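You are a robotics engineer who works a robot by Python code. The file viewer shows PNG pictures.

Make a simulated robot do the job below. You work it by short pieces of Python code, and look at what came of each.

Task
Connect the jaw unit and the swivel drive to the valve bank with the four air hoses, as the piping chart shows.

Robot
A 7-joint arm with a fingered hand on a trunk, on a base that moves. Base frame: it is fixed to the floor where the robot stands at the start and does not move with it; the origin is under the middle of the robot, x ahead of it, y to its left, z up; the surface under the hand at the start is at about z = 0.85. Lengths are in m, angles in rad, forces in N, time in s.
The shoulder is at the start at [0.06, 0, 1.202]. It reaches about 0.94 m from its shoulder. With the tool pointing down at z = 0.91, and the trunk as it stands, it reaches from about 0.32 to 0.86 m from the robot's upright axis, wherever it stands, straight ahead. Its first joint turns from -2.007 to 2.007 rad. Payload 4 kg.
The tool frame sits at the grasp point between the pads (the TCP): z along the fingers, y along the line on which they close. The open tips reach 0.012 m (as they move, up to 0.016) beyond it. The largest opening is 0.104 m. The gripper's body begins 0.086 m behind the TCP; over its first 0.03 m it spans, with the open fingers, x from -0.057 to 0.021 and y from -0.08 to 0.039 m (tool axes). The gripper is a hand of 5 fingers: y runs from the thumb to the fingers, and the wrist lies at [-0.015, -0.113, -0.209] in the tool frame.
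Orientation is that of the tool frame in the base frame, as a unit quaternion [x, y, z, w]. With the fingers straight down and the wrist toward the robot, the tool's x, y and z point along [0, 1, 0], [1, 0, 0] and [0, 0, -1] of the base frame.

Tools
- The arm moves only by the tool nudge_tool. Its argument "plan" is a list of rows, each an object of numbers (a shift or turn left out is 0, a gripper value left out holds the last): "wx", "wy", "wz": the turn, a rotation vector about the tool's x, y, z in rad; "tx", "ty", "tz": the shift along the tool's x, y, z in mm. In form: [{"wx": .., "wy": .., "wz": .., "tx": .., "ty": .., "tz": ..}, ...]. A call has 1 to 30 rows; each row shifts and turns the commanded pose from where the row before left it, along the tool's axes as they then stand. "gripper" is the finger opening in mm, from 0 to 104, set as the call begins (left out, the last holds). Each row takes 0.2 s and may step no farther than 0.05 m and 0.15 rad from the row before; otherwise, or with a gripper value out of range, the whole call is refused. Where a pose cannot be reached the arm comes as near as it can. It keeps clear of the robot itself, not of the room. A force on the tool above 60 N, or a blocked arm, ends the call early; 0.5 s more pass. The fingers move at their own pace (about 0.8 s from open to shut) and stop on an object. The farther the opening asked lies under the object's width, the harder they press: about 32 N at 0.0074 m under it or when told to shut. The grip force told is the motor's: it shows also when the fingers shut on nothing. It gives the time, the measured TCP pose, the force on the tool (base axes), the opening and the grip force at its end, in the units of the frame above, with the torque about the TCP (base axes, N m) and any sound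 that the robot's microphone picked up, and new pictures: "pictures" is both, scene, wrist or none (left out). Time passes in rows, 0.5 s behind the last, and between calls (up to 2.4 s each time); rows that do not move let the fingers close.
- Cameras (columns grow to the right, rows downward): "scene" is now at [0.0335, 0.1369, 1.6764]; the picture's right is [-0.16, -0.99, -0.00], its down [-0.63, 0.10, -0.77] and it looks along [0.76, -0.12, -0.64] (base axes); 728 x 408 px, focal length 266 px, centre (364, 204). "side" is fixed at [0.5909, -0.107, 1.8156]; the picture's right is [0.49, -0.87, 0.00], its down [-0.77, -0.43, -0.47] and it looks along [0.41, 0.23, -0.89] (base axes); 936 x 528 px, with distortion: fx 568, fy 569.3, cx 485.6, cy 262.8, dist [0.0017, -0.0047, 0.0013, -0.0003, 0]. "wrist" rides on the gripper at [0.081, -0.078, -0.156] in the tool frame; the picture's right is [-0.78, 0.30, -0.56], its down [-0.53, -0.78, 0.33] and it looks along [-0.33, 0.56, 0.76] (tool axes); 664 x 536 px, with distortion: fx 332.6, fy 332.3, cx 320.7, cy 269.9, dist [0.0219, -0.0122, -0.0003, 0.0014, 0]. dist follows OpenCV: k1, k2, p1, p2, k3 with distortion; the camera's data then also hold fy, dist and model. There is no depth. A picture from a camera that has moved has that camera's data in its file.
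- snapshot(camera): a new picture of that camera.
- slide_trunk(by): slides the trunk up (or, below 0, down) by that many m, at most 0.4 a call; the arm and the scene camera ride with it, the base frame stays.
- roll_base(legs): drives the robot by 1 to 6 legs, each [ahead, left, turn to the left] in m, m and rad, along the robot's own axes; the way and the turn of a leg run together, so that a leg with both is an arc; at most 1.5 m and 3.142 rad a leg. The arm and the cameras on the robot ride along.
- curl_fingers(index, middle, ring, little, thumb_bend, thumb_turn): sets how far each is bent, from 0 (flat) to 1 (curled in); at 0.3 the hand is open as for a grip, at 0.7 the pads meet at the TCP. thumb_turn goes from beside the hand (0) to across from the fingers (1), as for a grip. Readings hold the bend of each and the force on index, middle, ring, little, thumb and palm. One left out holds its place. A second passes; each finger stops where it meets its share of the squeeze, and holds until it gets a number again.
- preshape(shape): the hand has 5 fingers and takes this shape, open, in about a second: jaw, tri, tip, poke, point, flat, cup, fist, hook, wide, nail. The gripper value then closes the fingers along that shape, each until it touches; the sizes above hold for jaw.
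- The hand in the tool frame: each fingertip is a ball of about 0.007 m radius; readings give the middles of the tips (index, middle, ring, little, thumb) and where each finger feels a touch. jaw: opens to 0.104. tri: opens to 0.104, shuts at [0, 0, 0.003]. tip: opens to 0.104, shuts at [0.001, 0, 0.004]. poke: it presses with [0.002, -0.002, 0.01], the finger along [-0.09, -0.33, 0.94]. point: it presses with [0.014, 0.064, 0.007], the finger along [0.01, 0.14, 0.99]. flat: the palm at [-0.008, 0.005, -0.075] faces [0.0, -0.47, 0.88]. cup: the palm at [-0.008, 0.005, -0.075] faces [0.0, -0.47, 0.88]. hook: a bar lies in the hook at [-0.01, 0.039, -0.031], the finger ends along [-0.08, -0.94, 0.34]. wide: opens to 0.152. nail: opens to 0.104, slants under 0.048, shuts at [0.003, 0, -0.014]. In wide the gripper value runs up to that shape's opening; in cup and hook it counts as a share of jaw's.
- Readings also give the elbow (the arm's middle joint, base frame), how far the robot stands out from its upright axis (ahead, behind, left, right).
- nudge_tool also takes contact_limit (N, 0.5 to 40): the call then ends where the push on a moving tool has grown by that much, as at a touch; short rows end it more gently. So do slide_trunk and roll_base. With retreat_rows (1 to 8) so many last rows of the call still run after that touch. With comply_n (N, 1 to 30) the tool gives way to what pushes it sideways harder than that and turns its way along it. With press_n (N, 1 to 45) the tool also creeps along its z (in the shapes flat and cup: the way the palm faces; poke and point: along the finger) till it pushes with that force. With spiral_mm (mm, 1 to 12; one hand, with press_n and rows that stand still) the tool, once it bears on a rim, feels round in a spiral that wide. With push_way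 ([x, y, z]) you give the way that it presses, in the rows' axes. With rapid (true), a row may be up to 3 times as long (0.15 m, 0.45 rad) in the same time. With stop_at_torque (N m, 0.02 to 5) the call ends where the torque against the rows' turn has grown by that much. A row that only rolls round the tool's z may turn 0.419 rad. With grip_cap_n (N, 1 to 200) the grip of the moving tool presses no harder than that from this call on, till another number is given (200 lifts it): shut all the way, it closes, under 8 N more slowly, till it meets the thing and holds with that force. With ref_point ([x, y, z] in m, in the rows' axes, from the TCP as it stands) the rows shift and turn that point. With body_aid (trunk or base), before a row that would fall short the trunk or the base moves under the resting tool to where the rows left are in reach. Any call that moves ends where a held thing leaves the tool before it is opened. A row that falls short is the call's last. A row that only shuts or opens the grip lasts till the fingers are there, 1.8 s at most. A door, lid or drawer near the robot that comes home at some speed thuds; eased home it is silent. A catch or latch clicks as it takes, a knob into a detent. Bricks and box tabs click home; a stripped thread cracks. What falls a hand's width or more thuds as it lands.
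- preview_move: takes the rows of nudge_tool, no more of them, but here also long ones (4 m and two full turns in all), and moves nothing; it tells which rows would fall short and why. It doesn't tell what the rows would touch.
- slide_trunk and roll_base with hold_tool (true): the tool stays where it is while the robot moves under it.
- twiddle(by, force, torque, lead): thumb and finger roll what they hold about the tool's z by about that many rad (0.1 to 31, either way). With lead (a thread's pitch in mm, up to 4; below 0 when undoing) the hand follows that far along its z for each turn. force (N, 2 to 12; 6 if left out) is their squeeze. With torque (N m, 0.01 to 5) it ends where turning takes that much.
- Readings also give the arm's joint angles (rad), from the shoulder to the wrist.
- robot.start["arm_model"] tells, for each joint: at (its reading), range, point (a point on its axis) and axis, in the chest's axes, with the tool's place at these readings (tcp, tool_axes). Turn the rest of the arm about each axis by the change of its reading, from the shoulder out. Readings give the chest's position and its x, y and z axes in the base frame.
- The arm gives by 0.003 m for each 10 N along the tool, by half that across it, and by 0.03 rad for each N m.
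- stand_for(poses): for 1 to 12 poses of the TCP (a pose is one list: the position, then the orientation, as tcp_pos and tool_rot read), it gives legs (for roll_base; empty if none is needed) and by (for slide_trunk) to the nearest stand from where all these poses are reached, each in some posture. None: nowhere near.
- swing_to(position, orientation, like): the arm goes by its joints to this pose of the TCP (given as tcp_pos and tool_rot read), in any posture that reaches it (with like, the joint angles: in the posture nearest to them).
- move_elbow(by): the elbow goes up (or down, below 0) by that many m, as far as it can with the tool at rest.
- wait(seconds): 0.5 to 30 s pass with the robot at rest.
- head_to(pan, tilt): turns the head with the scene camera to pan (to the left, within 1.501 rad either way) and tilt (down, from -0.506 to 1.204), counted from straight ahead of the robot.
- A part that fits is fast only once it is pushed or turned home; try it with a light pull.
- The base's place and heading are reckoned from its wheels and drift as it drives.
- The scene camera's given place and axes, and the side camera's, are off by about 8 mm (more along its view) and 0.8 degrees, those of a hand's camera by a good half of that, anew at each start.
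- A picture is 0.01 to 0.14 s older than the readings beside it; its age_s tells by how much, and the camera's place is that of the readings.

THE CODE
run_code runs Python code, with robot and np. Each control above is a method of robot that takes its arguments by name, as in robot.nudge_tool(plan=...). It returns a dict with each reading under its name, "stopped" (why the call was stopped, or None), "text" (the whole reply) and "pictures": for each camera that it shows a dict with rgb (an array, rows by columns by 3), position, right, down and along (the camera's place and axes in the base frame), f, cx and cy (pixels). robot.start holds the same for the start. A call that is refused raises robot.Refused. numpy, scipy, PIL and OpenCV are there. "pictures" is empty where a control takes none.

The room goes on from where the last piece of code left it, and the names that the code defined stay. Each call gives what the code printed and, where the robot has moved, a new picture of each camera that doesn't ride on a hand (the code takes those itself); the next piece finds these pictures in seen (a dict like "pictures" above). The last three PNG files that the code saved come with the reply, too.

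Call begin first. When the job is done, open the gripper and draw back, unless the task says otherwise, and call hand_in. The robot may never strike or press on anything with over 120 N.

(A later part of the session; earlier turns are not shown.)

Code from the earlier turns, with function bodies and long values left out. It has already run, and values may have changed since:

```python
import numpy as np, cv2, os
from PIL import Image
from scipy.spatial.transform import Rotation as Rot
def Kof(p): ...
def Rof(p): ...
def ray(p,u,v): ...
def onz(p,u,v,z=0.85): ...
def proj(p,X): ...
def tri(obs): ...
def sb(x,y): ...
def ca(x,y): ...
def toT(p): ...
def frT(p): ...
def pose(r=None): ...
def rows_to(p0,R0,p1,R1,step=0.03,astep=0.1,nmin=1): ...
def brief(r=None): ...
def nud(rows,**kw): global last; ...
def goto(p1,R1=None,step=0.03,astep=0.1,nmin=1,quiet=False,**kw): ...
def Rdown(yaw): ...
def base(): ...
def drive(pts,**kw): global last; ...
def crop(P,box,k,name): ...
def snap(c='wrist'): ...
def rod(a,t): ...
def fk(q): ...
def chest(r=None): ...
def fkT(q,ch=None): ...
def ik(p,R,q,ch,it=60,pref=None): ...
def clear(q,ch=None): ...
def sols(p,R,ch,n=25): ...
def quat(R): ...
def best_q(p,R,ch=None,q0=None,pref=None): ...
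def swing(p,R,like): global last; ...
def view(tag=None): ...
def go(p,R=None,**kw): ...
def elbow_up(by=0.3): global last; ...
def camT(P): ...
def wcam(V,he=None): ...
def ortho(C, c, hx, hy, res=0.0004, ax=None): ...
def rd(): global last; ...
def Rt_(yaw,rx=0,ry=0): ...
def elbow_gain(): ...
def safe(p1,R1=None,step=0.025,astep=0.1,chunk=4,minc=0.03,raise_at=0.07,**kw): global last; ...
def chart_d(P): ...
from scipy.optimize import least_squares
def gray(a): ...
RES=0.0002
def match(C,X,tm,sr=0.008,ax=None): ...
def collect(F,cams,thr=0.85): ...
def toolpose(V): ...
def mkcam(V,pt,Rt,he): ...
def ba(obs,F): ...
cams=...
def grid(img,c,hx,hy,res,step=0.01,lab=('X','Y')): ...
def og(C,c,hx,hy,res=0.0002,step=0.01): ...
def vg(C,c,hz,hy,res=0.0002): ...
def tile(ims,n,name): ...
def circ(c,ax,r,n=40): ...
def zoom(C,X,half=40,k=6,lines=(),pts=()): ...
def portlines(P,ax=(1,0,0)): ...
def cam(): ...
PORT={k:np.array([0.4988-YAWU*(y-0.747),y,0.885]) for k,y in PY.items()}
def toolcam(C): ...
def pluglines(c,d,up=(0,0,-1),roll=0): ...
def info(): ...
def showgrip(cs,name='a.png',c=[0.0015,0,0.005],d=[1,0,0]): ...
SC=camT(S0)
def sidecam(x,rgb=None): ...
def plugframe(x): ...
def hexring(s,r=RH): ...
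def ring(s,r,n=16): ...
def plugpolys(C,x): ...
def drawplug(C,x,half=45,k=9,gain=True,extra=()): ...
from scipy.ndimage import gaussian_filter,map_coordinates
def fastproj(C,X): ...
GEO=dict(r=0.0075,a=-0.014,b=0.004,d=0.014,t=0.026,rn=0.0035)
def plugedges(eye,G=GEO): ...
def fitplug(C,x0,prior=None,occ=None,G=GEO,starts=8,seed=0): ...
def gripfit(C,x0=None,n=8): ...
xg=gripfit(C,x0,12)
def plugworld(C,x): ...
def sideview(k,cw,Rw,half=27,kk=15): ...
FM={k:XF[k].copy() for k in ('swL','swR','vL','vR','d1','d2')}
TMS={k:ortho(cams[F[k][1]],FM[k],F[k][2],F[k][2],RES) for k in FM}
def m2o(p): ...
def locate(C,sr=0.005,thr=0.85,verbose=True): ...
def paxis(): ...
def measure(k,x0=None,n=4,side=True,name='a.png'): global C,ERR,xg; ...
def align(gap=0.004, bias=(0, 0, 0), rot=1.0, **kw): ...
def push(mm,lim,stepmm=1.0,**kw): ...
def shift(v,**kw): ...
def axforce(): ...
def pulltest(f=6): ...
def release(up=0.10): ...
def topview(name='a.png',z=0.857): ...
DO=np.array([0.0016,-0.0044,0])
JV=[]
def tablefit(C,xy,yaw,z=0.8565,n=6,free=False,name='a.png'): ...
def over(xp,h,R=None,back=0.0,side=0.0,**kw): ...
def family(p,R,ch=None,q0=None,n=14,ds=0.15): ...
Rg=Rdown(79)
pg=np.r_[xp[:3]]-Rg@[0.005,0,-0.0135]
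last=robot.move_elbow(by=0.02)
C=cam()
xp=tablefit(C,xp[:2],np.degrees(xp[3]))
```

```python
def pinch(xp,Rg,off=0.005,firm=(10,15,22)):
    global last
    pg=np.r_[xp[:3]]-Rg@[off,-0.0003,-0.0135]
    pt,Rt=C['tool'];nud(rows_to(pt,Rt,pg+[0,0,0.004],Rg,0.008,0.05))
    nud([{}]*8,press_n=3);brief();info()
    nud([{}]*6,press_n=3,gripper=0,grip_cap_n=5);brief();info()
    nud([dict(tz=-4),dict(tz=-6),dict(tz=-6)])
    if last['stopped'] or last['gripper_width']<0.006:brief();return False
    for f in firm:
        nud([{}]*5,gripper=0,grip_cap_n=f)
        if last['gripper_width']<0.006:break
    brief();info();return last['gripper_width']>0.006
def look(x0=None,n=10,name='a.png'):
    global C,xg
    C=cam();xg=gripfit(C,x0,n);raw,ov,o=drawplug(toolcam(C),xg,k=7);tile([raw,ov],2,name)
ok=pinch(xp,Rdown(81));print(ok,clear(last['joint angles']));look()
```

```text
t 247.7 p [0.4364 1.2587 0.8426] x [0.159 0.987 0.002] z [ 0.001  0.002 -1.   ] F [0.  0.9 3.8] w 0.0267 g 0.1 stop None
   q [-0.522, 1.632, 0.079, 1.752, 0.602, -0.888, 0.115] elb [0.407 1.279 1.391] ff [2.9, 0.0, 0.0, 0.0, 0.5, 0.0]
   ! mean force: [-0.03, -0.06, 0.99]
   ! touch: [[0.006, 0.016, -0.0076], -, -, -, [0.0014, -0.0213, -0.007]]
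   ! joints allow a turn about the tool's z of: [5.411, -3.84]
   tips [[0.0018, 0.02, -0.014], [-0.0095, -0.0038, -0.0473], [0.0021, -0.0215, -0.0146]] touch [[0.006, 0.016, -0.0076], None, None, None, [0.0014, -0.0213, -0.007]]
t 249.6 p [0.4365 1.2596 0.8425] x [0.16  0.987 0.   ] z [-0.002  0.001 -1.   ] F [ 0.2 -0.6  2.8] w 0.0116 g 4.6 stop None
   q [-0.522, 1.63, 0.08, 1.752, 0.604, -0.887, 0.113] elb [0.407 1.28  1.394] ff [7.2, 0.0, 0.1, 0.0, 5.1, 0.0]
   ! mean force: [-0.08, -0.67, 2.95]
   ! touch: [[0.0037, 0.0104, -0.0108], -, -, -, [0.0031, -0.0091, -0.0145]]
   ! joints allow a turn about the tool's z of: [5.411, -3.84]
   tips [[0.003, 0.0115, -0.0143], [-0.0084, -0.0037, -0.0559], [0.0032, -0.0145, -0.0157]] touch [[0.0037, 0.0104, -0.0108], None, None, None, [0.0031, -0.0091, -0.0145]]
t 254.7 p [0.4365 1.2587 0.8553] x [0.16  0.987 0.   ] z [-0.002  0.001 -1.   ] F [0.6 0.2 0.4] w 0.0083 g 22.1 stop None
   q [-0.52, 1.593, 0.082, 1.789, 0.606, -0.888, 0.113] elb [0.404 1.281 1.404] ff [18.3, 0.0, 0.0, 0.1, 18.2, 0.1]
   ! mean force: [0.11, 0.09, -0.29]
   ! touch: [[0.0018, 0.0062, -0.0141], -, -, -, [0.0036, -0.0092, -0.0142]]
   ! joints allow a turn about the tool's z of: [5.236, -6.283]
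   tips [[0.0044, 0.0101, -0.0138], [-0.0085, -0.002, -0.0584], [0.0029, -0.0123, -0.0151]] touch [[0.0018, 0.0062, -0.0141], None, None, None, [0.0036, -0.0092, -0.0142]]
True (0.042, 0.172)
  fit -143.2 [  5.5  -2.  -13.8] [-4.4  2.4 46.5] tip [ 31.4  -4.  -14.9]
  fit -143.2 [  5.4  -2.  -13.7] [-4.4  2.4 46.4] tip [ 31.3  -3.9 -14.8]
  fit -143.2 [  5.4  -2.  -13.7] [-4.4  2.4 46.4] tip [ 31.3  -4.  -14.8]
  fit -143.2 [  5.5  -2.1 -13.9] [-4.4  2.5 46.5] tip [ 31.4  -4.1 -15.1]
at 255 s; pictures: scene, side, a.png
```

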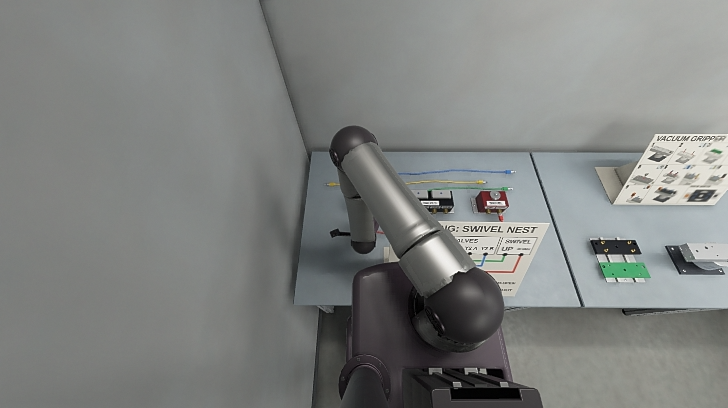

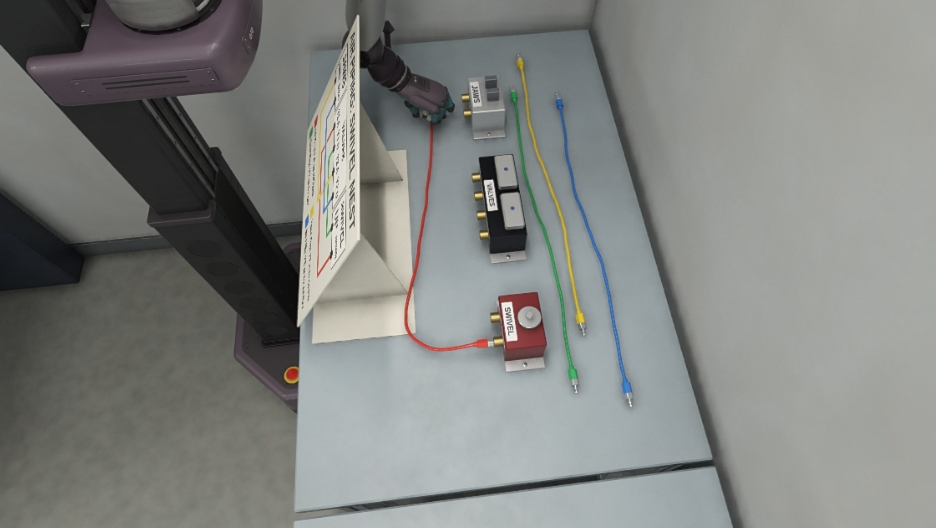

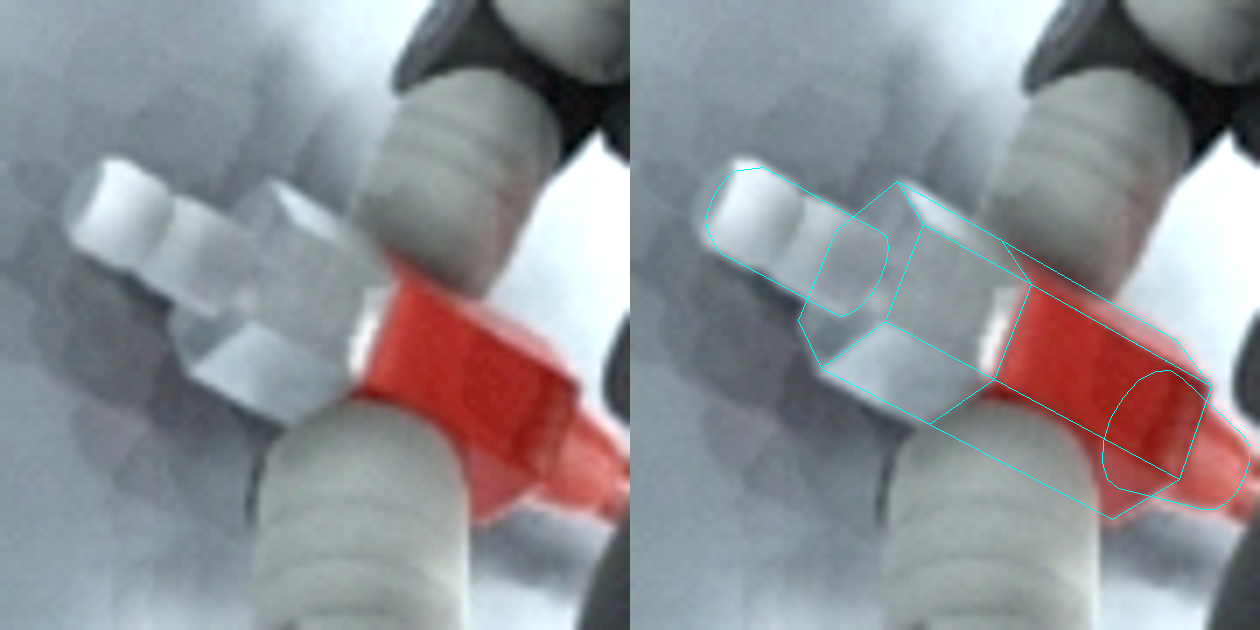

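```python
safe([0.44,1.255,0.885],Rdown(50),step=0.015,astep=0.08,chunk=4)
safe([0.445,1.20,0.89],Rdown(15),step=0.015,astep=0.08,chunk=4)
safe([0.45,1.13,0.885],Rdown(0),step=0.015,astep=0.08,chunk=4)
C=cam();Image.fromarray(C['rgb']).save('b.png');topview()
```

```text
t 257.9 p [0.4411 1.2557 0.886 ] x [ 0.64   0.768 -0.004] z [ 0.002 -0.007 -1.   ] F [ 0.5  0.1 -0.1] w 0.0083 g 21.6 stop None
   q [-0.503, 1.504, 0.208, 1.749, 1.192, -0.887, 0.038] elb [0.411 1.274 1.436] ff [18.2, 0.0, 0.1, 0.0, 18.3, 0.0]
   ! touch: [[0.0015, 0.0059, -0.0131], -, -, -, [0.0031, -0.0092, -0.0141]]
   ! joints allow a turn about the tool's z of: [4.712, -6.283]
   clear [(0.059, 0.16), (0.079, 0.151)]
t 261.1 p [0.4452 1.2002 0.8884] x [0.965 0.262 0.002] z [ 0.002  0.001 -1.   ] F [-0.5  0.5 -0.3] w 0.0083 g 22.1 stop None
   q [-0.312, 1.506, 0.288, 1.653, 1.607, -0.932, 0.044] elb [0.436 1.211 1.438] ff [18.1, 0.0, 0.0, 0.0, 18.3, 0.1]
   ! touch: [[0.0029, 0.0066, -0.0142], -, -, -, [0.0027, -0.0093, -0.0146]]
   ! joints allow a turn about the tool's z of: [4.363, -6.283]
   clear [(0.077, 0.182), (0.078, 0.209)]
t 263.3 p [0.4486 1.1293 0.8861] x [ 1.     0.004 -0.005] z [-0.005  0.002 -1.   ] F [ 1.9 -0.6  0.3] w 0.0082 g 22.2 stop None
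   q [-0.147, 1.508, 0.255, 1.646, 1.689, -0.894, 0.059] elb [0.448 1.154 1.434] ff [18.3, 0.0, 0.0, 0.1, 18.3, 0.1]
   ! touch: [[0.0021, 0.0058, -0.0133], -, -, -, [0.0034, -0.009, -0.0138]]
   ! joints allow a turn about the tool's z of: [4.189, -6.283]
   clear [(0.07, 0.24), (0.068, 0.256)]
at 264 s; pictures: scene, side, b.png, a.png
```

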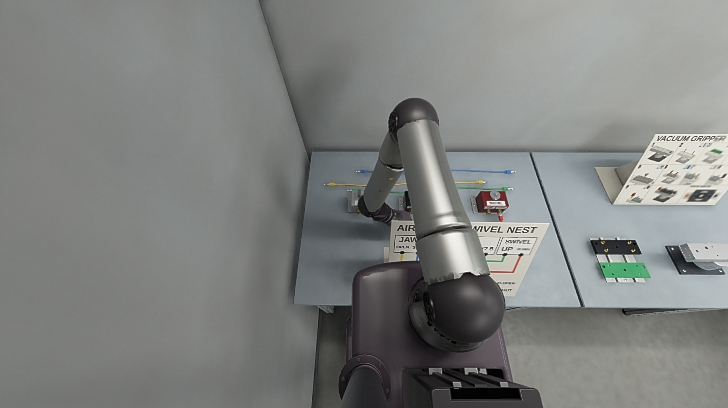

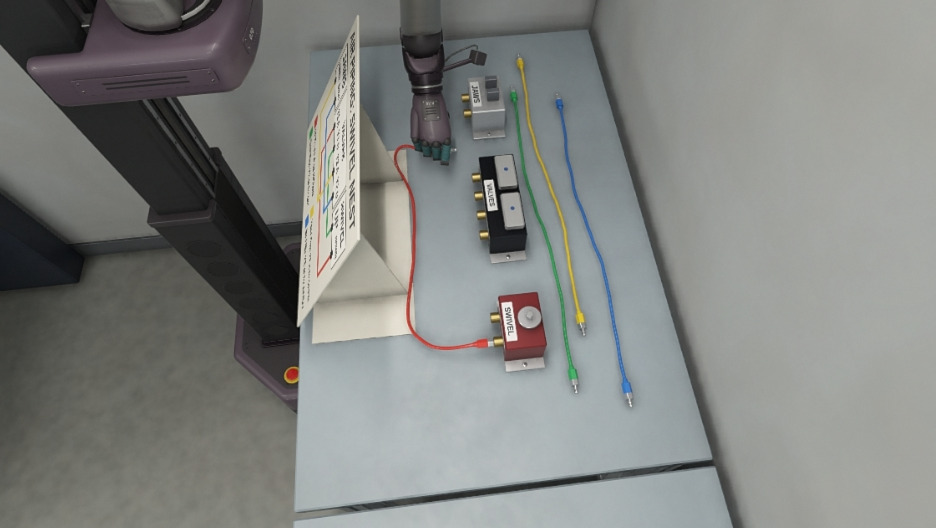

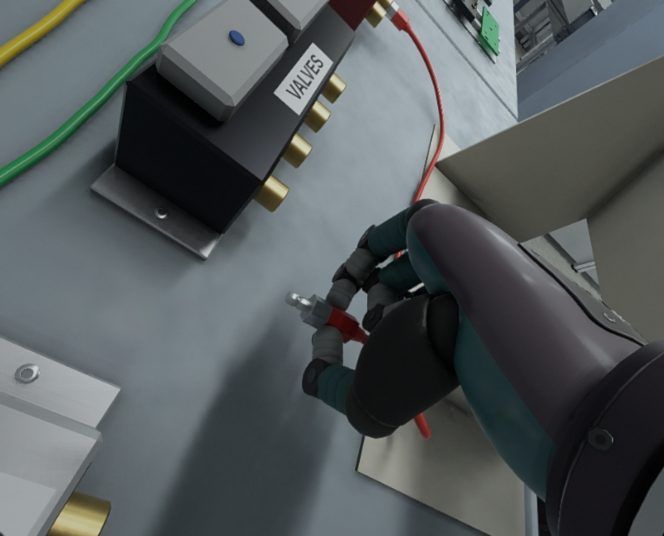

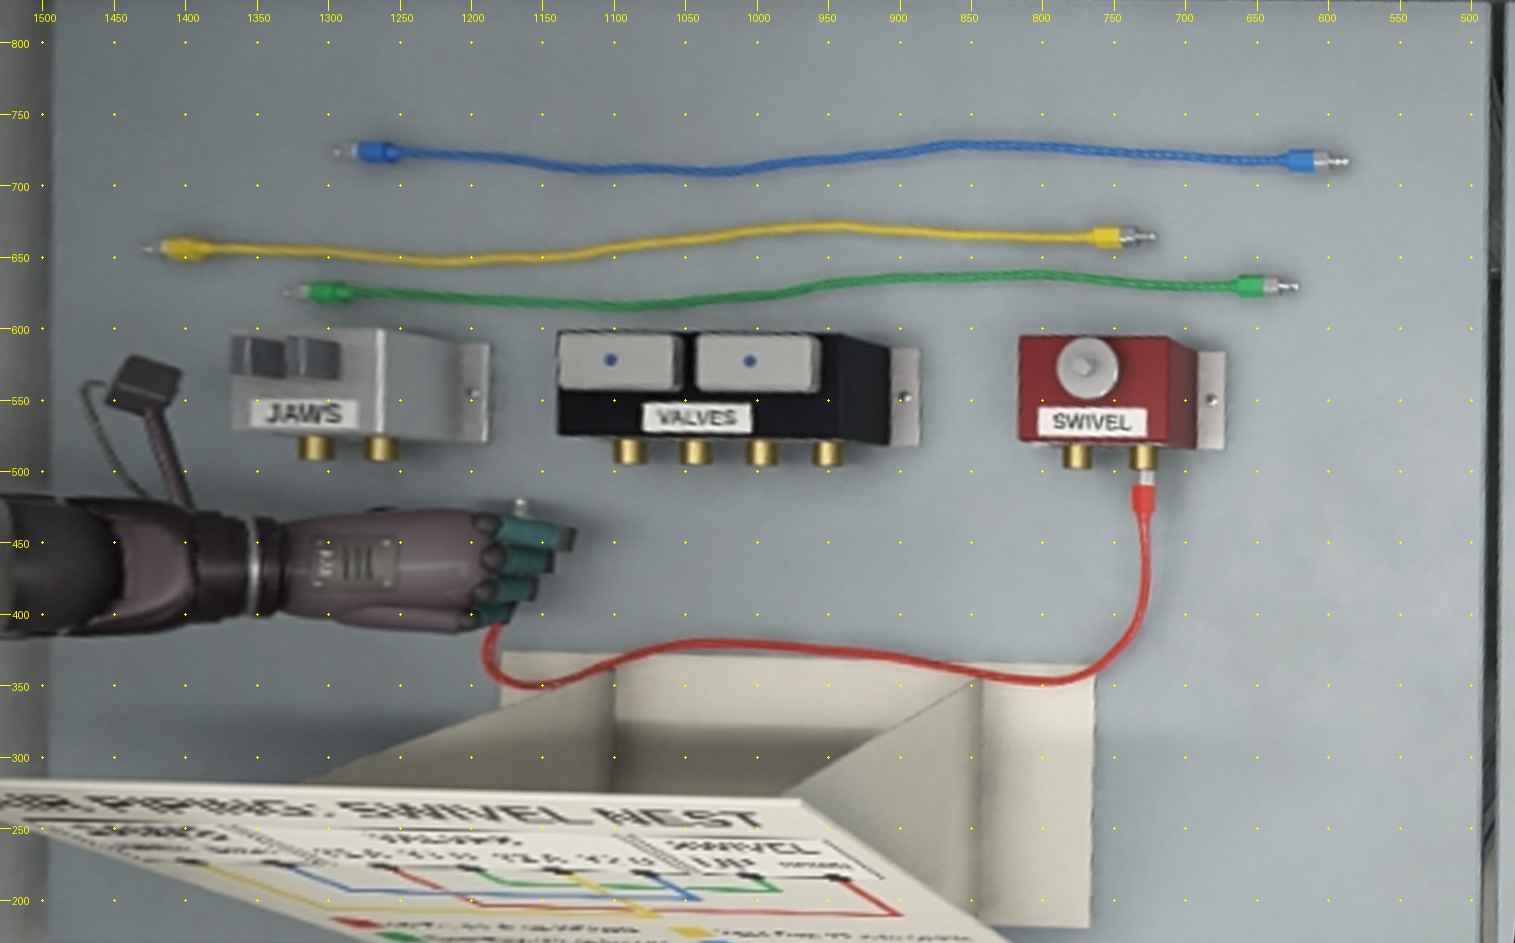

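```python
OFF0=np.array([0.012,-0.02,0.0])
def sidecam(x,rgb=None):
    Q=dict(SC);Rc=Rof(SC)@Rot.from_rotvec(x[3:]).as_matrix();Q['position']=SC['position']+OFF0+x[:3];Q['right'],Q['down'],Q['along']=Rc.T
    if rgb is not None:Q['rgb']=rgb
    return Q
safe([0.46,1.13,0.935],Rdown(10),step=0.015)
safe([0.49,1.10,0.94],Rdown(15),step=0.015)
safe([0.48,1.04,0.94],Rdown(10),step=0.015)
safe([0.455,1.05,0.925],Rdown(0),step=0.015)
safe([0.455,1.068,0.872],Rdown(-2),step=0.015)
topview('b.png');measure('Y1A',n=8)
```

```text
t 268.0 p [0.46   1.1332 0.9311] x [0.985 0.171 0.   ] z [ 0.  0. -1.] F [-0.6  0.1 -0.4] w 0.0076 g 22.0 stop None
   q [-0.164, 1.372, 0.243, 1.778, 1.599, -0.883, 0.017] elb [0.441 1.16  1.481] ff [18.3, 0.1, 0.0, 0.0, 18.3, 0.0]
   ! touch: [[0.0026, 0.0074, -0.0141], -, -, -, [0.0041, -0.0084, -0.014]]
   ! joints allow a turn about the tool's z of: [4.363, -6.283]
   clear [(0.062, 0.261)]
t 269.2 p [0.4914 1.0998 0.9421] x [ 0.965  0.262 -0.001] z [-0.001 -0.003 -1.   ] F [-0.6 -0.2 -0.5] w 0.0076 g 22.0 stop None
   q [-0.108, 1.333, 0.183, 1.777, 1.508, -0.824, -0.075] elb [0.441 1.143 1.494] ff [18.3, 0.0, 0.0, 0.1, 18.4, 0.0]
   ! touch: [[0.0029, 0.0066, -0.0153], -, -, -, [0.0032, -0.0077, -0.0134]]
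   ! joints allow a turn about the tool's z of: [4.538, -6.283]
   clear [(0.072, 0.24)]
t 271.2 p [0.4778 1.0389 0.9379] x [ 0.986  0.168 -0.001] z [-0.001  0.002 -1.   ] F [ 0.4 -0.   0.1] w 0.0076 g 22.2 stop None
   q [-0.009, 1.328, 0.119, 1.812, 1.457, -0.759, -0.026] elb [0.444 1.108 1.497] ff [19.3, 0.0, 0.1, 0.1, 19.2, 0.0]
   ! touch: [[0.004, 0.0061, -0.0152], -, -, -, [0.0043, -0.008, -0.0139]]
   ! joints allow a turn about the tool's z of: [4.712, -6.283]
   clear [(0.07, 0.242), (0.07, 0.242)]
t 272.2 p [0.4564 1.0512 0.927 ] x [1.    0.002 0.002] z [ 0.002  0.001 -1.   ] F [ 1.1  0.7 -0.3] w 0.0077 g 22.0 stop None
   q [-0.012, 1.372, 0.164, 1.789, 1.587, -0.808, 0.037] elb [0.449 1.109 1.481] ff [19.2, 0.0, 0.0, 0.0, 19.3, 0.0]
   ! touch: [[0.0041, 0.0061, -0.0155], -, -, -, [0.0042, -0.0086, -0.0143]]
   ! joints allow a turn about the tool's z of: [4.538, -6.283]
   clear [(0.066, 0.249)]
t 273.6 p [0.4556 1.0682 0.8713] x [ 1.    -0.031  0.002] z [ 0.002  0.001 -1.   ] F [-0.1  0.4 -0.4] w 0.0077 g 22.0 stop None
   q [-0.04, 1.531, 0.178, 1.635, 1.609, -0.82, 0.058] elb [0.454 1.118 1.426] ff [19.4, 0.0, 0.0, 0.1, 19.2, 0.0]
   ! touch: [[0.0044, 0.0051, -0.0145], -, -, -, [0.004, -0.0083, -0.0145]]
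   ! joints allow a turn about the tool's z of: [4.363, -5.585]
   clear [(0.072, 0.247)]
  fit -117.0 [  5.9  -1.5 -13.7] [-3.5  1.7 44. ] tip [ 31.8  -3.1 -14.5]
  fit -117.0 [  5.9  -1.5 -13.7] [-3.5  1.6 43.9] tip [ 31.8  -3.1 -14.5]
  fit -117.0 [  6.   -1.6 -13.9] [-3.6  1.7 43.9] tip [ 31.9  -3.2 -14.7]
  fit -117.0 [  5.9  -1.5 -13.7] [-3.4  1.5 43.9] tip [ 31.8  -3.1 -14.4]
  locate {'vL': ([-0.3, -1.5], 0.97), 'vR': ([-0.3, -1.9], 0.98), 'd1': ([-0.1, -0.9], 0.86)}
  tip-port mm [-15.7   0.9   4.8] yaw,pitch deg [2.2 1.7]
at 274 s; pictures: scene, side, b.png, a.png
```

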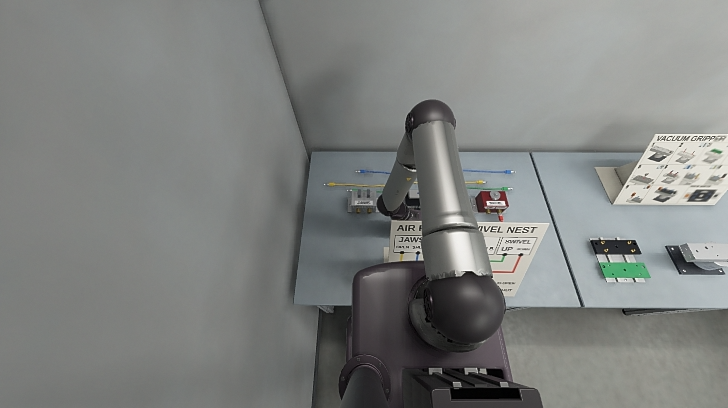

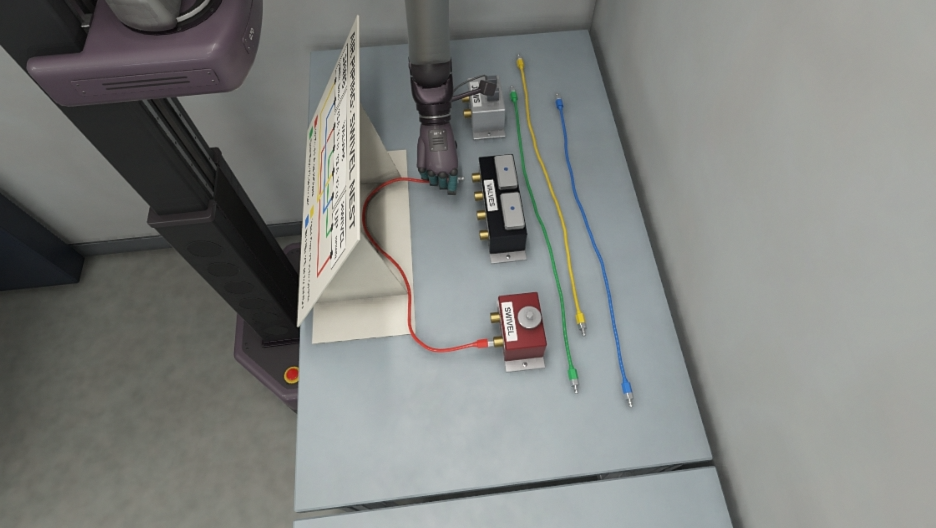

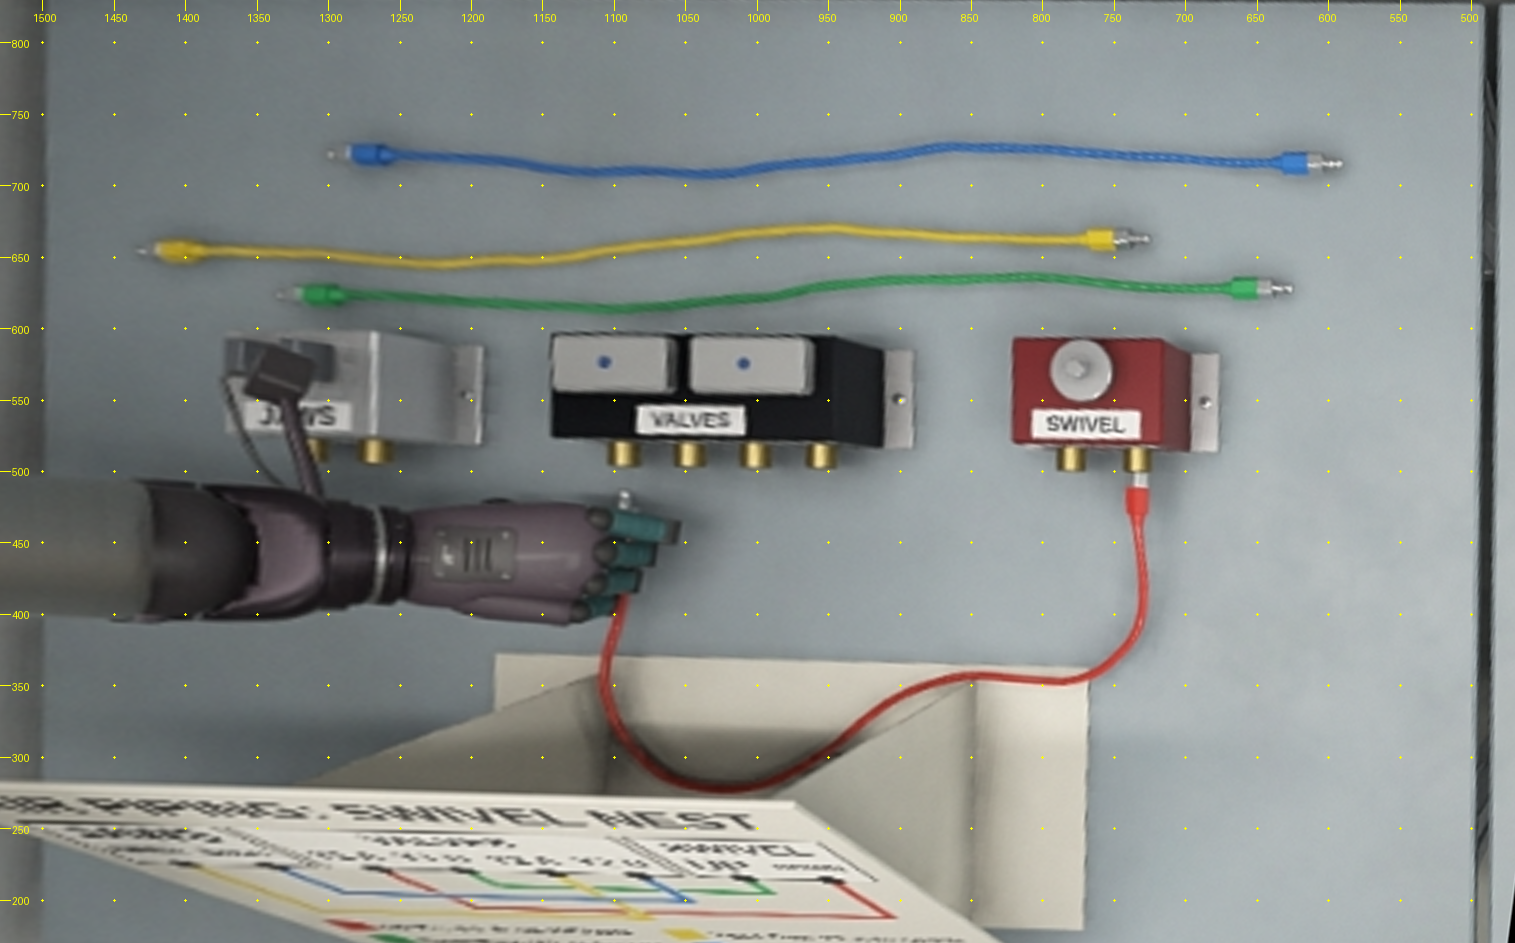

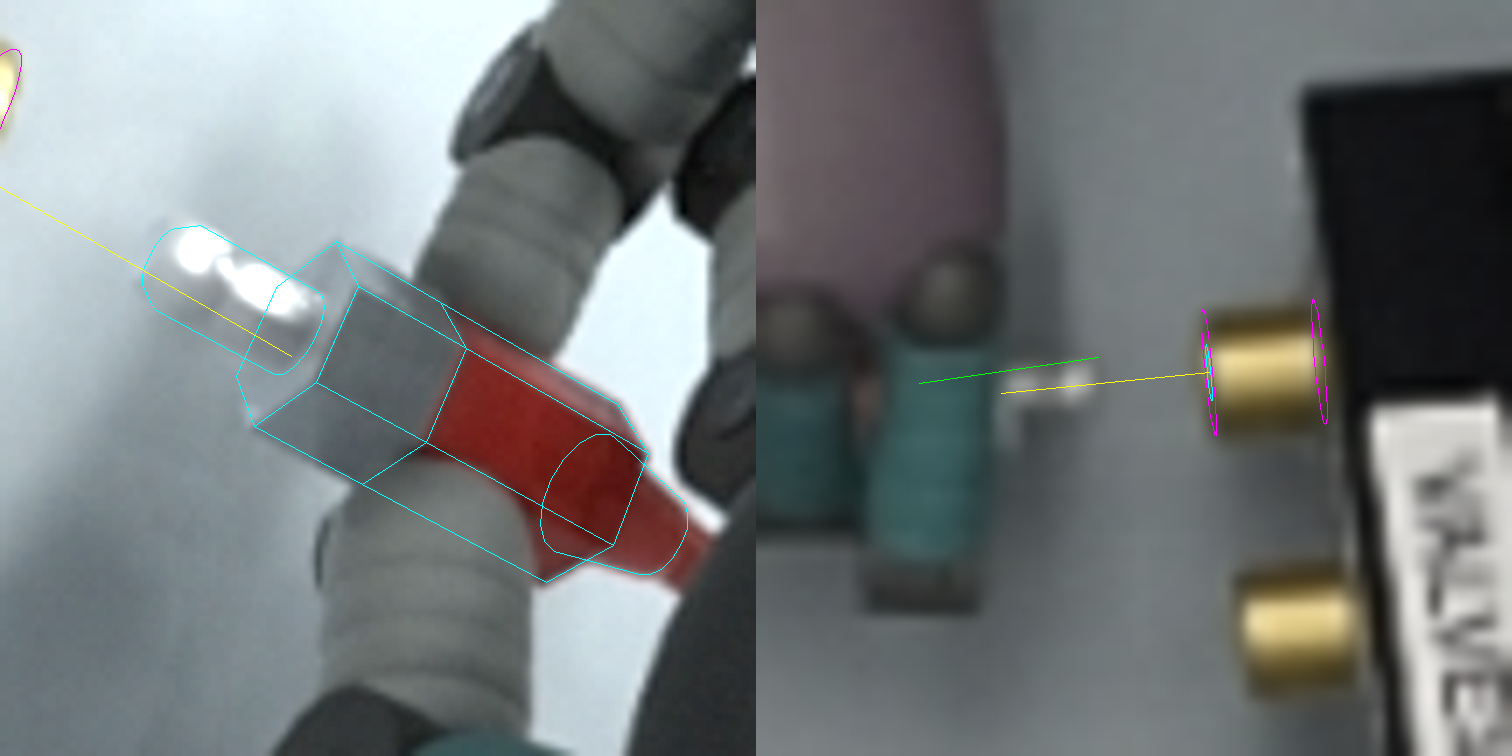

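```python
RS=0.00885
def locate3(C,verbose=True,sr=0.005):
    a=C['rgb'].astype(float);B=gaussian_filter((a[...,0]+a[...,1])/2-a[...,2],0.6)/(gaussian_filter(a.mean(2),0.6)+25)
    B=np.where((a[...,0]>1.45*a[...,1]),-0.1,B)
    ax=paxis();obs=[]
    d=locate(C,sr=sr,verbose=False);t=np.zeros(3)
    lab=[(m2o(FM[k]),proj(C,m2o(FM[k])+v[0])[0]) for k,v in d.items() if np.linalg.norm(m2o(FM[k])-C['position'])<0.3]
    if d:t=np.median([v[0] for v in d.values()],0)
    for it in range(3):
        obs=[]
        for k in PORT:
            P=m2o(PORT[k]);e=C['position']-P
            if np.linalg.norm(e)>0.3:continue
            sg=np.sign(e@ax);e=e-ax*(e@ax);e/=np.linalg.norm(e);n=np.cross(e,ax)
            S=[(P+s_*ax+g*RS*n,g*n) for g in(1,-1) for s_ in(0.0015,0.003,0.0045)]+[(P+RS*(np.cos(u)*e*sg+np.sin(u)*n),-ax) for u in np.linspace(-1,1,7)]
            for X,o in S:
                uv=proj(C,[X+t,X+t+o*0.001]);nn=uv[1]-uv[0];nn/=np.linalg.norm(nn)
                if not(6<uv[0,0]<657 and 6<uv[0,1]<529):continue
                s_=np.arange(-4,4.01,0.25);pr=map_coordinates(B,[uv[0,1]+s_*nn[1],uv[0,0]+s_*nn[0]],order=1)
                hi,lo=pr[:4].mean(),pr[-4:].mean()
                if hi-lo<0.15 or hi<0.12 or lo>0.06:continue
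                j=np.nonzero(pr>(hi+lo)/2)[0][-1]
                if j>=len(s_)-1:continue
                s0=s_[j]+0.25*(pr[j]-(hi+lo)/2)/(pr[j]-pr[j+1]);obs.append((X,uv[0]+s0*nn,nn))
        def res(x):
            r=[x[:3]/0.002,[x[3]/0.7]]
            if obs:r.append((((proj(C,np.array([o[0] for o in obs])+x[:3])-np.array([o[1] for o in obs]))*np.array([o[2] for o in obs])).sum(1)+x[3])/0.6)
            for X,uv in lab:r.append((proj(C,X+x[:3])[0]-uv)/0.6)
            return np.concatenate(r)
        so=least_squares(res,np.r_[t,0],loss='soft_l1',x_scale=[1e-3]*3+[1]);t=so.x[:3]
    sd=np.sqrt(np.diag(np.linalg.inv(so.jac.T@so.jac)))
    if verbose:print('  locate3',(t*1000).round(1),'sd',(sd[:3]*1000).round(1),'n',len(obs),len(lab),'edge',round(so.x[3],2),'rms',round(float(np.sqrt(np.mean(so.fun**2))),2))
    return t
print(C['tool'][0],pose()[0]);locate3(C)
for c in JV+[cams[i] for i in ()]:locate3(c)
def measure(k,x0=None,n=4,side=True,name='a.png'):
    global C,xg,ERR
    C=cam();xg=gripfit(C,xg if x0 is None else x0,n)
    P=m2o(PORT[k])+locate3(C)
    cw,Rw=plugworld(C,xg);tip=cw+Rw[:,0]*GEO['t'];ax=paxis();Ra=np.array([ax,np.cross([0,0,1],ax),[0,0,1]]).T
    ERR=(tip-P)@Ra;dd=Rw[:,0]@Ra
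    print('  tip-port mm',(ERR*1000).round(1),'yaw,pitch deg',np.degrees(dd[1:]).round(1))
    pt,Rt=C['tool'];tl=lambda L:(L-pt)@Rt
    raw,ov,o=drawplug(toolcam(C),xg,half=54,k=7,extra=[(tl(L),c_) for L,c_ in portlines(P,ax)]+[(tl(np.array([P-0.03*ax,P])),(255,255,0))])
    ims=[ov]
    if side:
        Pm=PORT[k];ims.append(sideview(k,Pm+(cw-P),Rw,27,14))
    tile(ims,len(ims),name);C['P']=P
    return ERR,dd
measure('Y1A');align(0.004,bias=(0,0.0006,0.001));rd();measure('Y1A')
```

```text
[0.456  1.0675 0.8753] [0.4557 1.0664 0.875 ]
  locate3 [ 0.  -0.7  0.6] sd [0.1 0.2 0.3] n 51 3 edge 0.29 rms 0.63
  locate3 [ 0.2  0.5 -0.2] sd [0.4 0.7 1.8] n 0 2 edge 0.0 rms 0.11
  locate3 [ 0.4  0.2 -0.2] sd [0.3 0.3 1.6] n 13 2 edge -0.02 rms 0.44
  fit -117.4 [  5.8  -1.4 -13.6] [-3.3  1.3 43.9] tip [ 31.7  -2.9 -14.2]
  fit -117.4 [  5.8  -1.5 -13.6] [-3.4  1.6 44.1] tip [ 31.8  -3.  -14.3]
  fit -117.3 [  5.8  -1.4 -13.6] [-3.5  1.7 43.8] tip [ 31.8  -3.  -14.3]
  fit -84.2 [  2.7  -1.7 -14.2] [-5.1  5.  42.8] tip [ 28.5  -4.  -16.4]
  locate3 [ 0.  -0.8  0.5] sd [0.1 0.2 0.3] n 51 3 edge 0.29 rms 0.63
  tip-port mm [-16.1   0.3   4. ] yaw,pitch deg [2.1 1.4]
t 275.5 p [0.4666 1.069  0.8681] x [ 0.997 -0.068 -0.024] z [-0.024 -0.    -1.   ] F [ 0.3 -0.5 -0.5] w 0.0077 g 22.1 stop None
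   q [-0.016, 1.546, 0.209, 1.564, 1.693, -0.859, -0.049] elb [0.453 1.108 1.419] ff [19.2, 0.0, 0.1, 0.1, 19.2, 0.1]
   ! touch: [[0.0042, 0.0055, -0.0146], -, -, -, [0.0036, -0.0077, -0.0135]]
   ! joints allow a turn about the tool's z of: [4.363, -6.283]
  fit -120.3 [  6.   -1.5 -13.8] [-3.5  1.7 43.8] tip [ 31.9  -3.1 -14.6]
  fit -120.2 [  6.2  -1.7 -14.1] [-3.5  2.1 43.4] tip [ 32.1  -3.3 -15. ]
  fit -120.1 [  6.2  -1.7 -14.1] [-3.6  2.2 43.2] tip [ 32.1  -3.4 -15.1]
  fit -79.8 [  0.9  -2.6 -13.8] [ 3.4 -3.6 55.6] tip [ 26.8  -1.1 -12.2]
  locate3 [-0.6 -0.4 -0.1] sd [0.1 0.3 0.3] n 47 2 edge 0.08 rms 0.49
  tip-port mm [-3.8  1.2 -0.1] yaw,pitch deg [0.2 0.3]
at 277 s; pictures: scene, side, a.png
```

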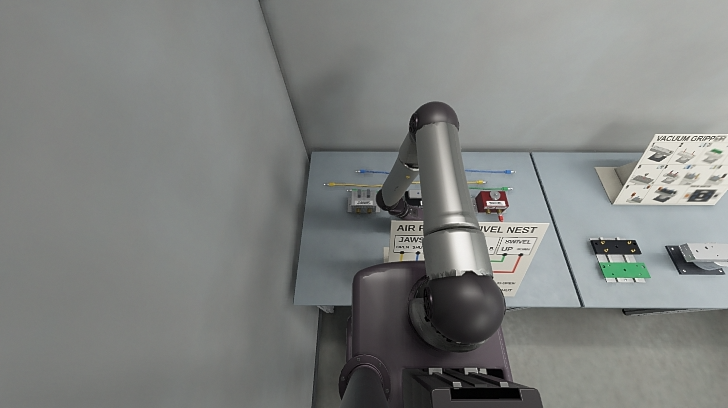

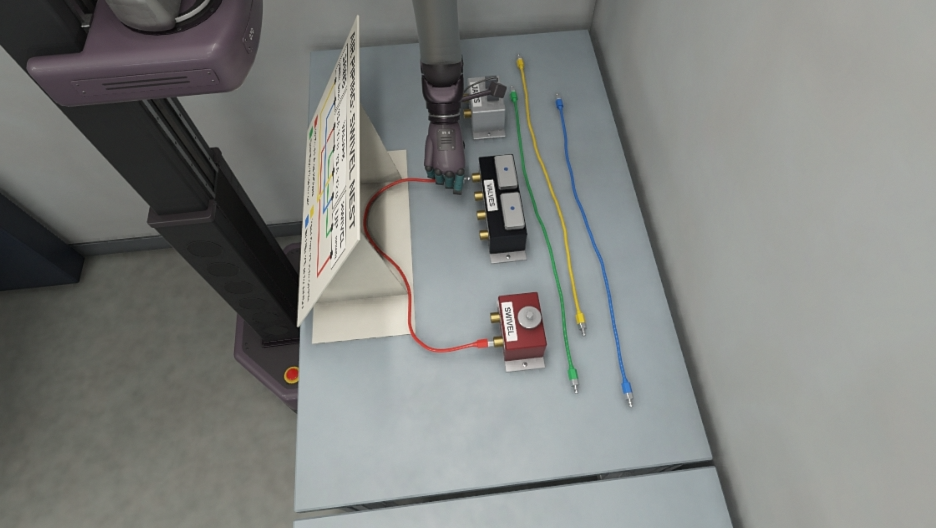

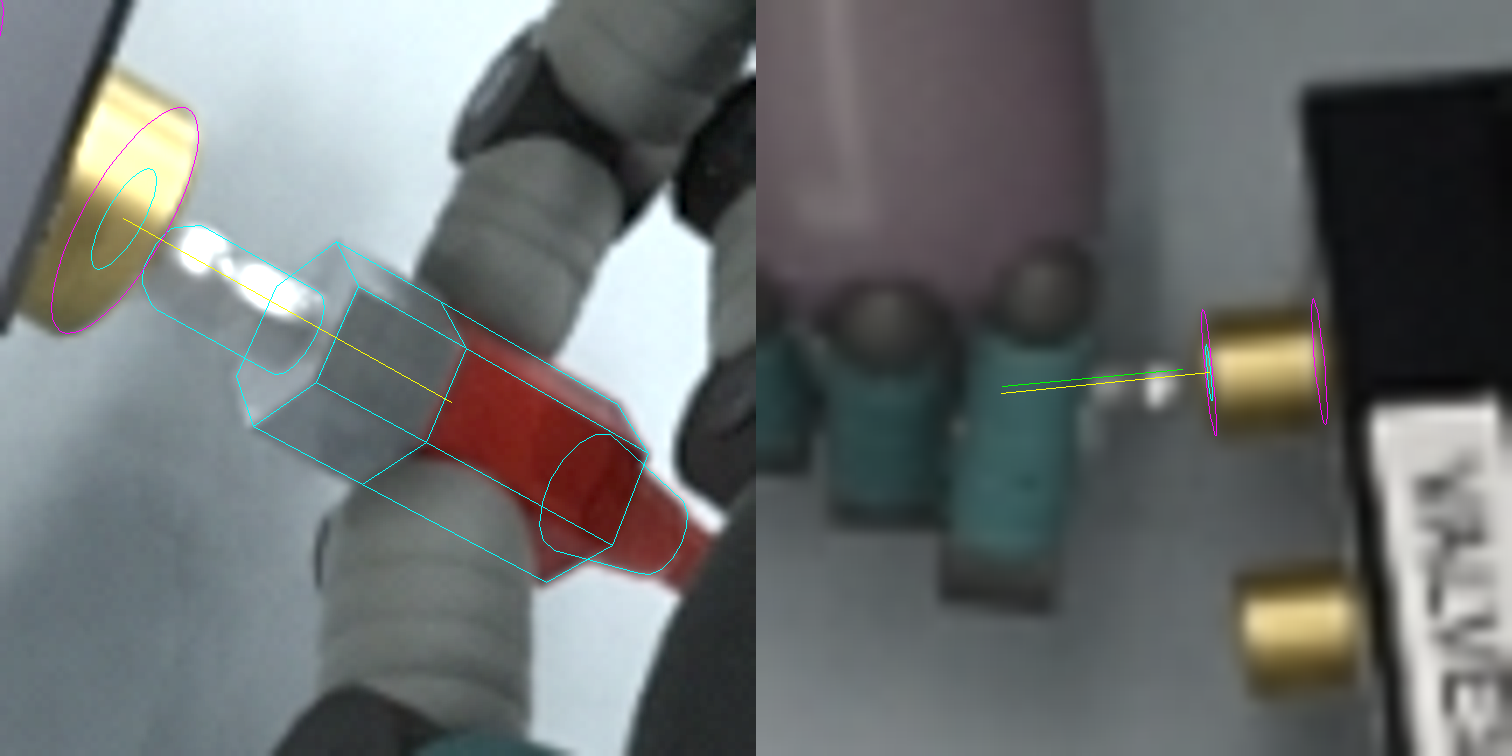

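```python
shift([0,-0.3,1.6]);rd()
push(12,5);measure('Y1A',side=False)
```

```text
t 280.4 p [0.4708 1.0696 0.8698] x [ 0.997 -0.07  -0.024] z [-0.024 -0.    -1.   ] F [-1.9 -0.2  0.3] w 0.0077 g 22.1 stop stopped in row 8: the force on the tool changed by as much as was asked; the commanded pose now lies on the row's line, as far along as the tool got
   q [-0.01, 1.543, 0.213, 1.559, 1.696, -0.862, -0.058] elb [0.453 1.113 1.422] ff [19.8, 0.1, 0.0, 0.0, 19.5, 0.1]
   ! touch: [[0.0037, 0.0061, -0.0133], -, -, -, [0.0023, -0.0075, -0.0138]]
   ! joints allow a turn about the tool's z of: [4.363, -6.283]
   ! stopped in row 8: the force on the tool changed by as much as was asked; the commanded pose now lies on the row's line, as far along as the tool got
  fit -115.1 [  5.7  -1.5 -14.1] [-4.4  1.6 42.2] tip [ 31.6  -3.5 -14.8]
  fit -115.1 [  5.6  -1.5 -13.9] [-4.3  1.4 42.3] tip [ 31.5  -3.4 -14.6]
  fit -115.0 [  5.5  -1.4 -13.8] [-4.3  1.4 42.4] tip [ 31.4  -3.3 -14.4]
  fit -84.2 [  1.8  -1.4 -13.9] [-3.   2.2 40.8] tip [ 27.8  -2.7 -14.9]
  locate3 [-0.4  0.1  0.2] sd [0.2 0.3 0.3] n 43 2 edge -0.01 rms 0.51
  tip-port mm [-0.6  1.7 -0.8] yaw,pitch deg [1.1 0.2]
at 281 s; pictures: scene, side, a.png
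```

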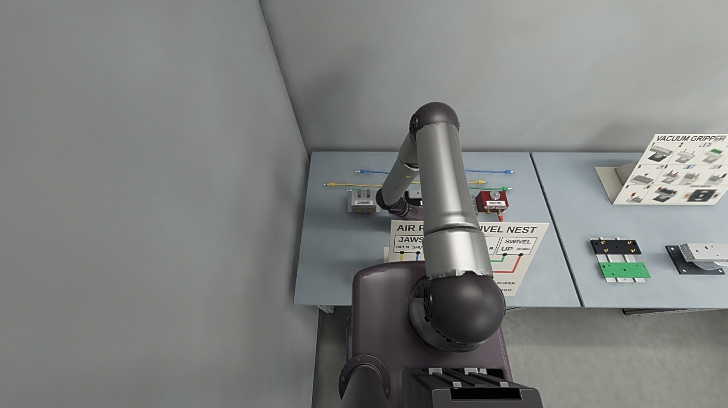

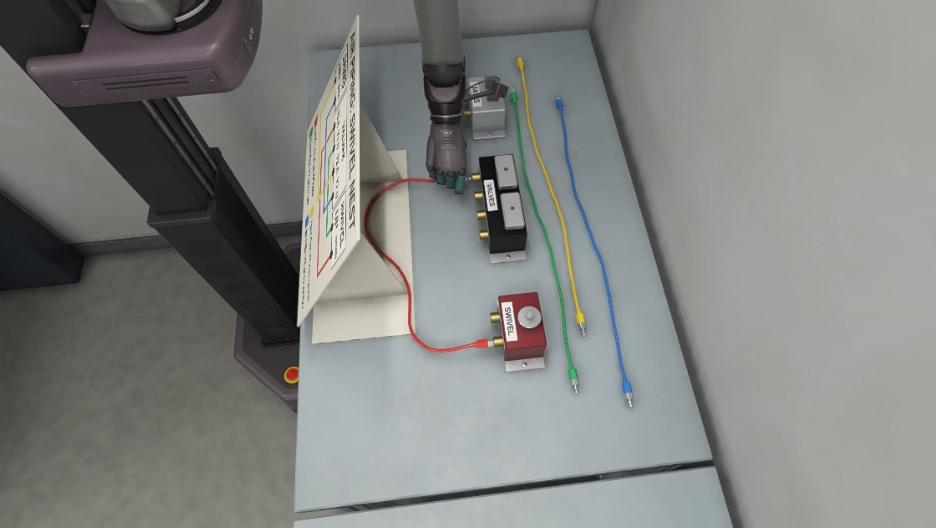

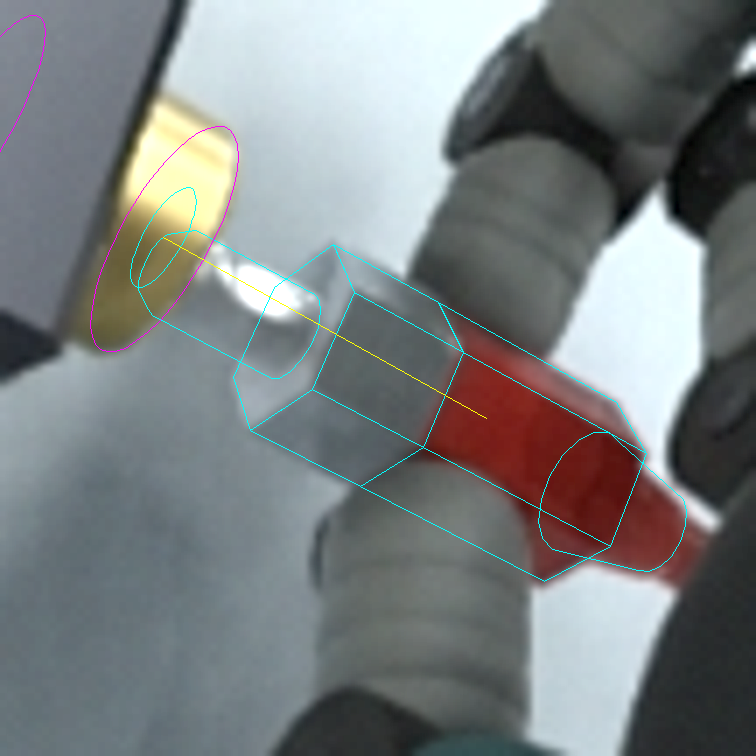

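```python
import io,contextlib
def quiet(f,*a,**k):
    b=io.StringIO()
    with contextlib.redirect_stdout(b): r=f(*a,**k)
    return r,b.getvalue()
TGT=np.array([-0.002,0.0007,0.0013])
def servo(k,tgt=TGT,tol=0.0005,n=6,**kw):
    for i in range(n):
        rd();(e,dd),txt=quiet(measure,k,n=3,**kw)
        print('  servo',(e*1000).round(1),np.degrees(dd[1:]).round(1),'F',toT(last['mean force']).round(1),[l for l in txt.split('\n') if 'locate3' in l][0][9:])
        d=tgt-e
        if np.hypot(d[1],d[2])<tol and abs(d[0])<0.0015:return True
        if np.linalg.norm(d)>0.008:print('too far');return False
        ax=paxis();shift(1000*(d[0]*ax+d[1]*np.cross([0,0,1],ax)+[0,0,d[2]]))
    return False
shift(-3*paxis())
if servo('Y1A',side=False):
    push(10,5);measure('Y1A',side=False)
```

```text
servo [-2.1  1.4 -0.2] [ 0.4 -0.2] F [ 0.3  0.3 -0.2]  [-0.6  0.5  0.4] sd [0.1 0.3 0.3] n 45 2 edge 0.11 rms 0.51
  servo [-3.   0.4  1.3] [-0.  -0.5] F [-0.2  0.2 -0.7]  [ 0.  -0.9 -0.6] sd [0.1 0.2 0.3] n 47 3 edge 0.07 rms 0.51
t 286.1 p [0.471  1.0683 0.8715] x [ 0.997 -0.07  -0.024] z [-0.024 -0.    -1.   ] F [-1.1 -0.   0. ] w 0.0079 g 22.4 stop stopped in row 7: the force on the tool changed by as much as was asked; the commanded pose now lies on the row's line, as far along as the tool got
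   q [-0.01, 1.539, 0.213, 1.562, 1.695, -0.864, -0.058] elb [0.453 1.111 1.42 ] ff [20.3, 0.1, 0.0, 0.1, 19.3, 0.0]
   ! touch: [[0.004, 0.0068, -0.0153], -, -, -, [0.0043, -0.0086, -0.014]]
   ! joints allow a turn about the tool's z of: [4.363, -6.283]
   ! stopped in row 7: the force on the tool changed by as much as was asked; the commanded pose now lies on the row's line, as far along as the tool got
  fit -115.1 [  5.8  -1.5 -14. ] [-0.2  0.2 35.2] tip [ 31.8  -1.6 -14. ]
  fit -113.3 [  5.7  -1.6 -13.8] [-0.1 -0.2 35.8] tip [ 31.7  -1.6 -13.7]
  fit -113.1 [  5.7  -1.5 -13.7] [-0.1 -0.1 35.8] tip [ 31.7  -1.5 -13.7]
  fit -79.3 [  4.8  -2.6 -14.6] [  0.6 -11.1  47.8] tip [30.3 -2.3 -9.6]
  locate3 [-0. -1.  0.] sd [0.1 0.3 0.3] n 45 2 edge -0.03 rms 0.48
  tip-port mm [-0.7 -0.7 -0.7] yaw,pitch deg [-3.1 -1.2]
at 287 s; pictures: scene, side, a.png
```

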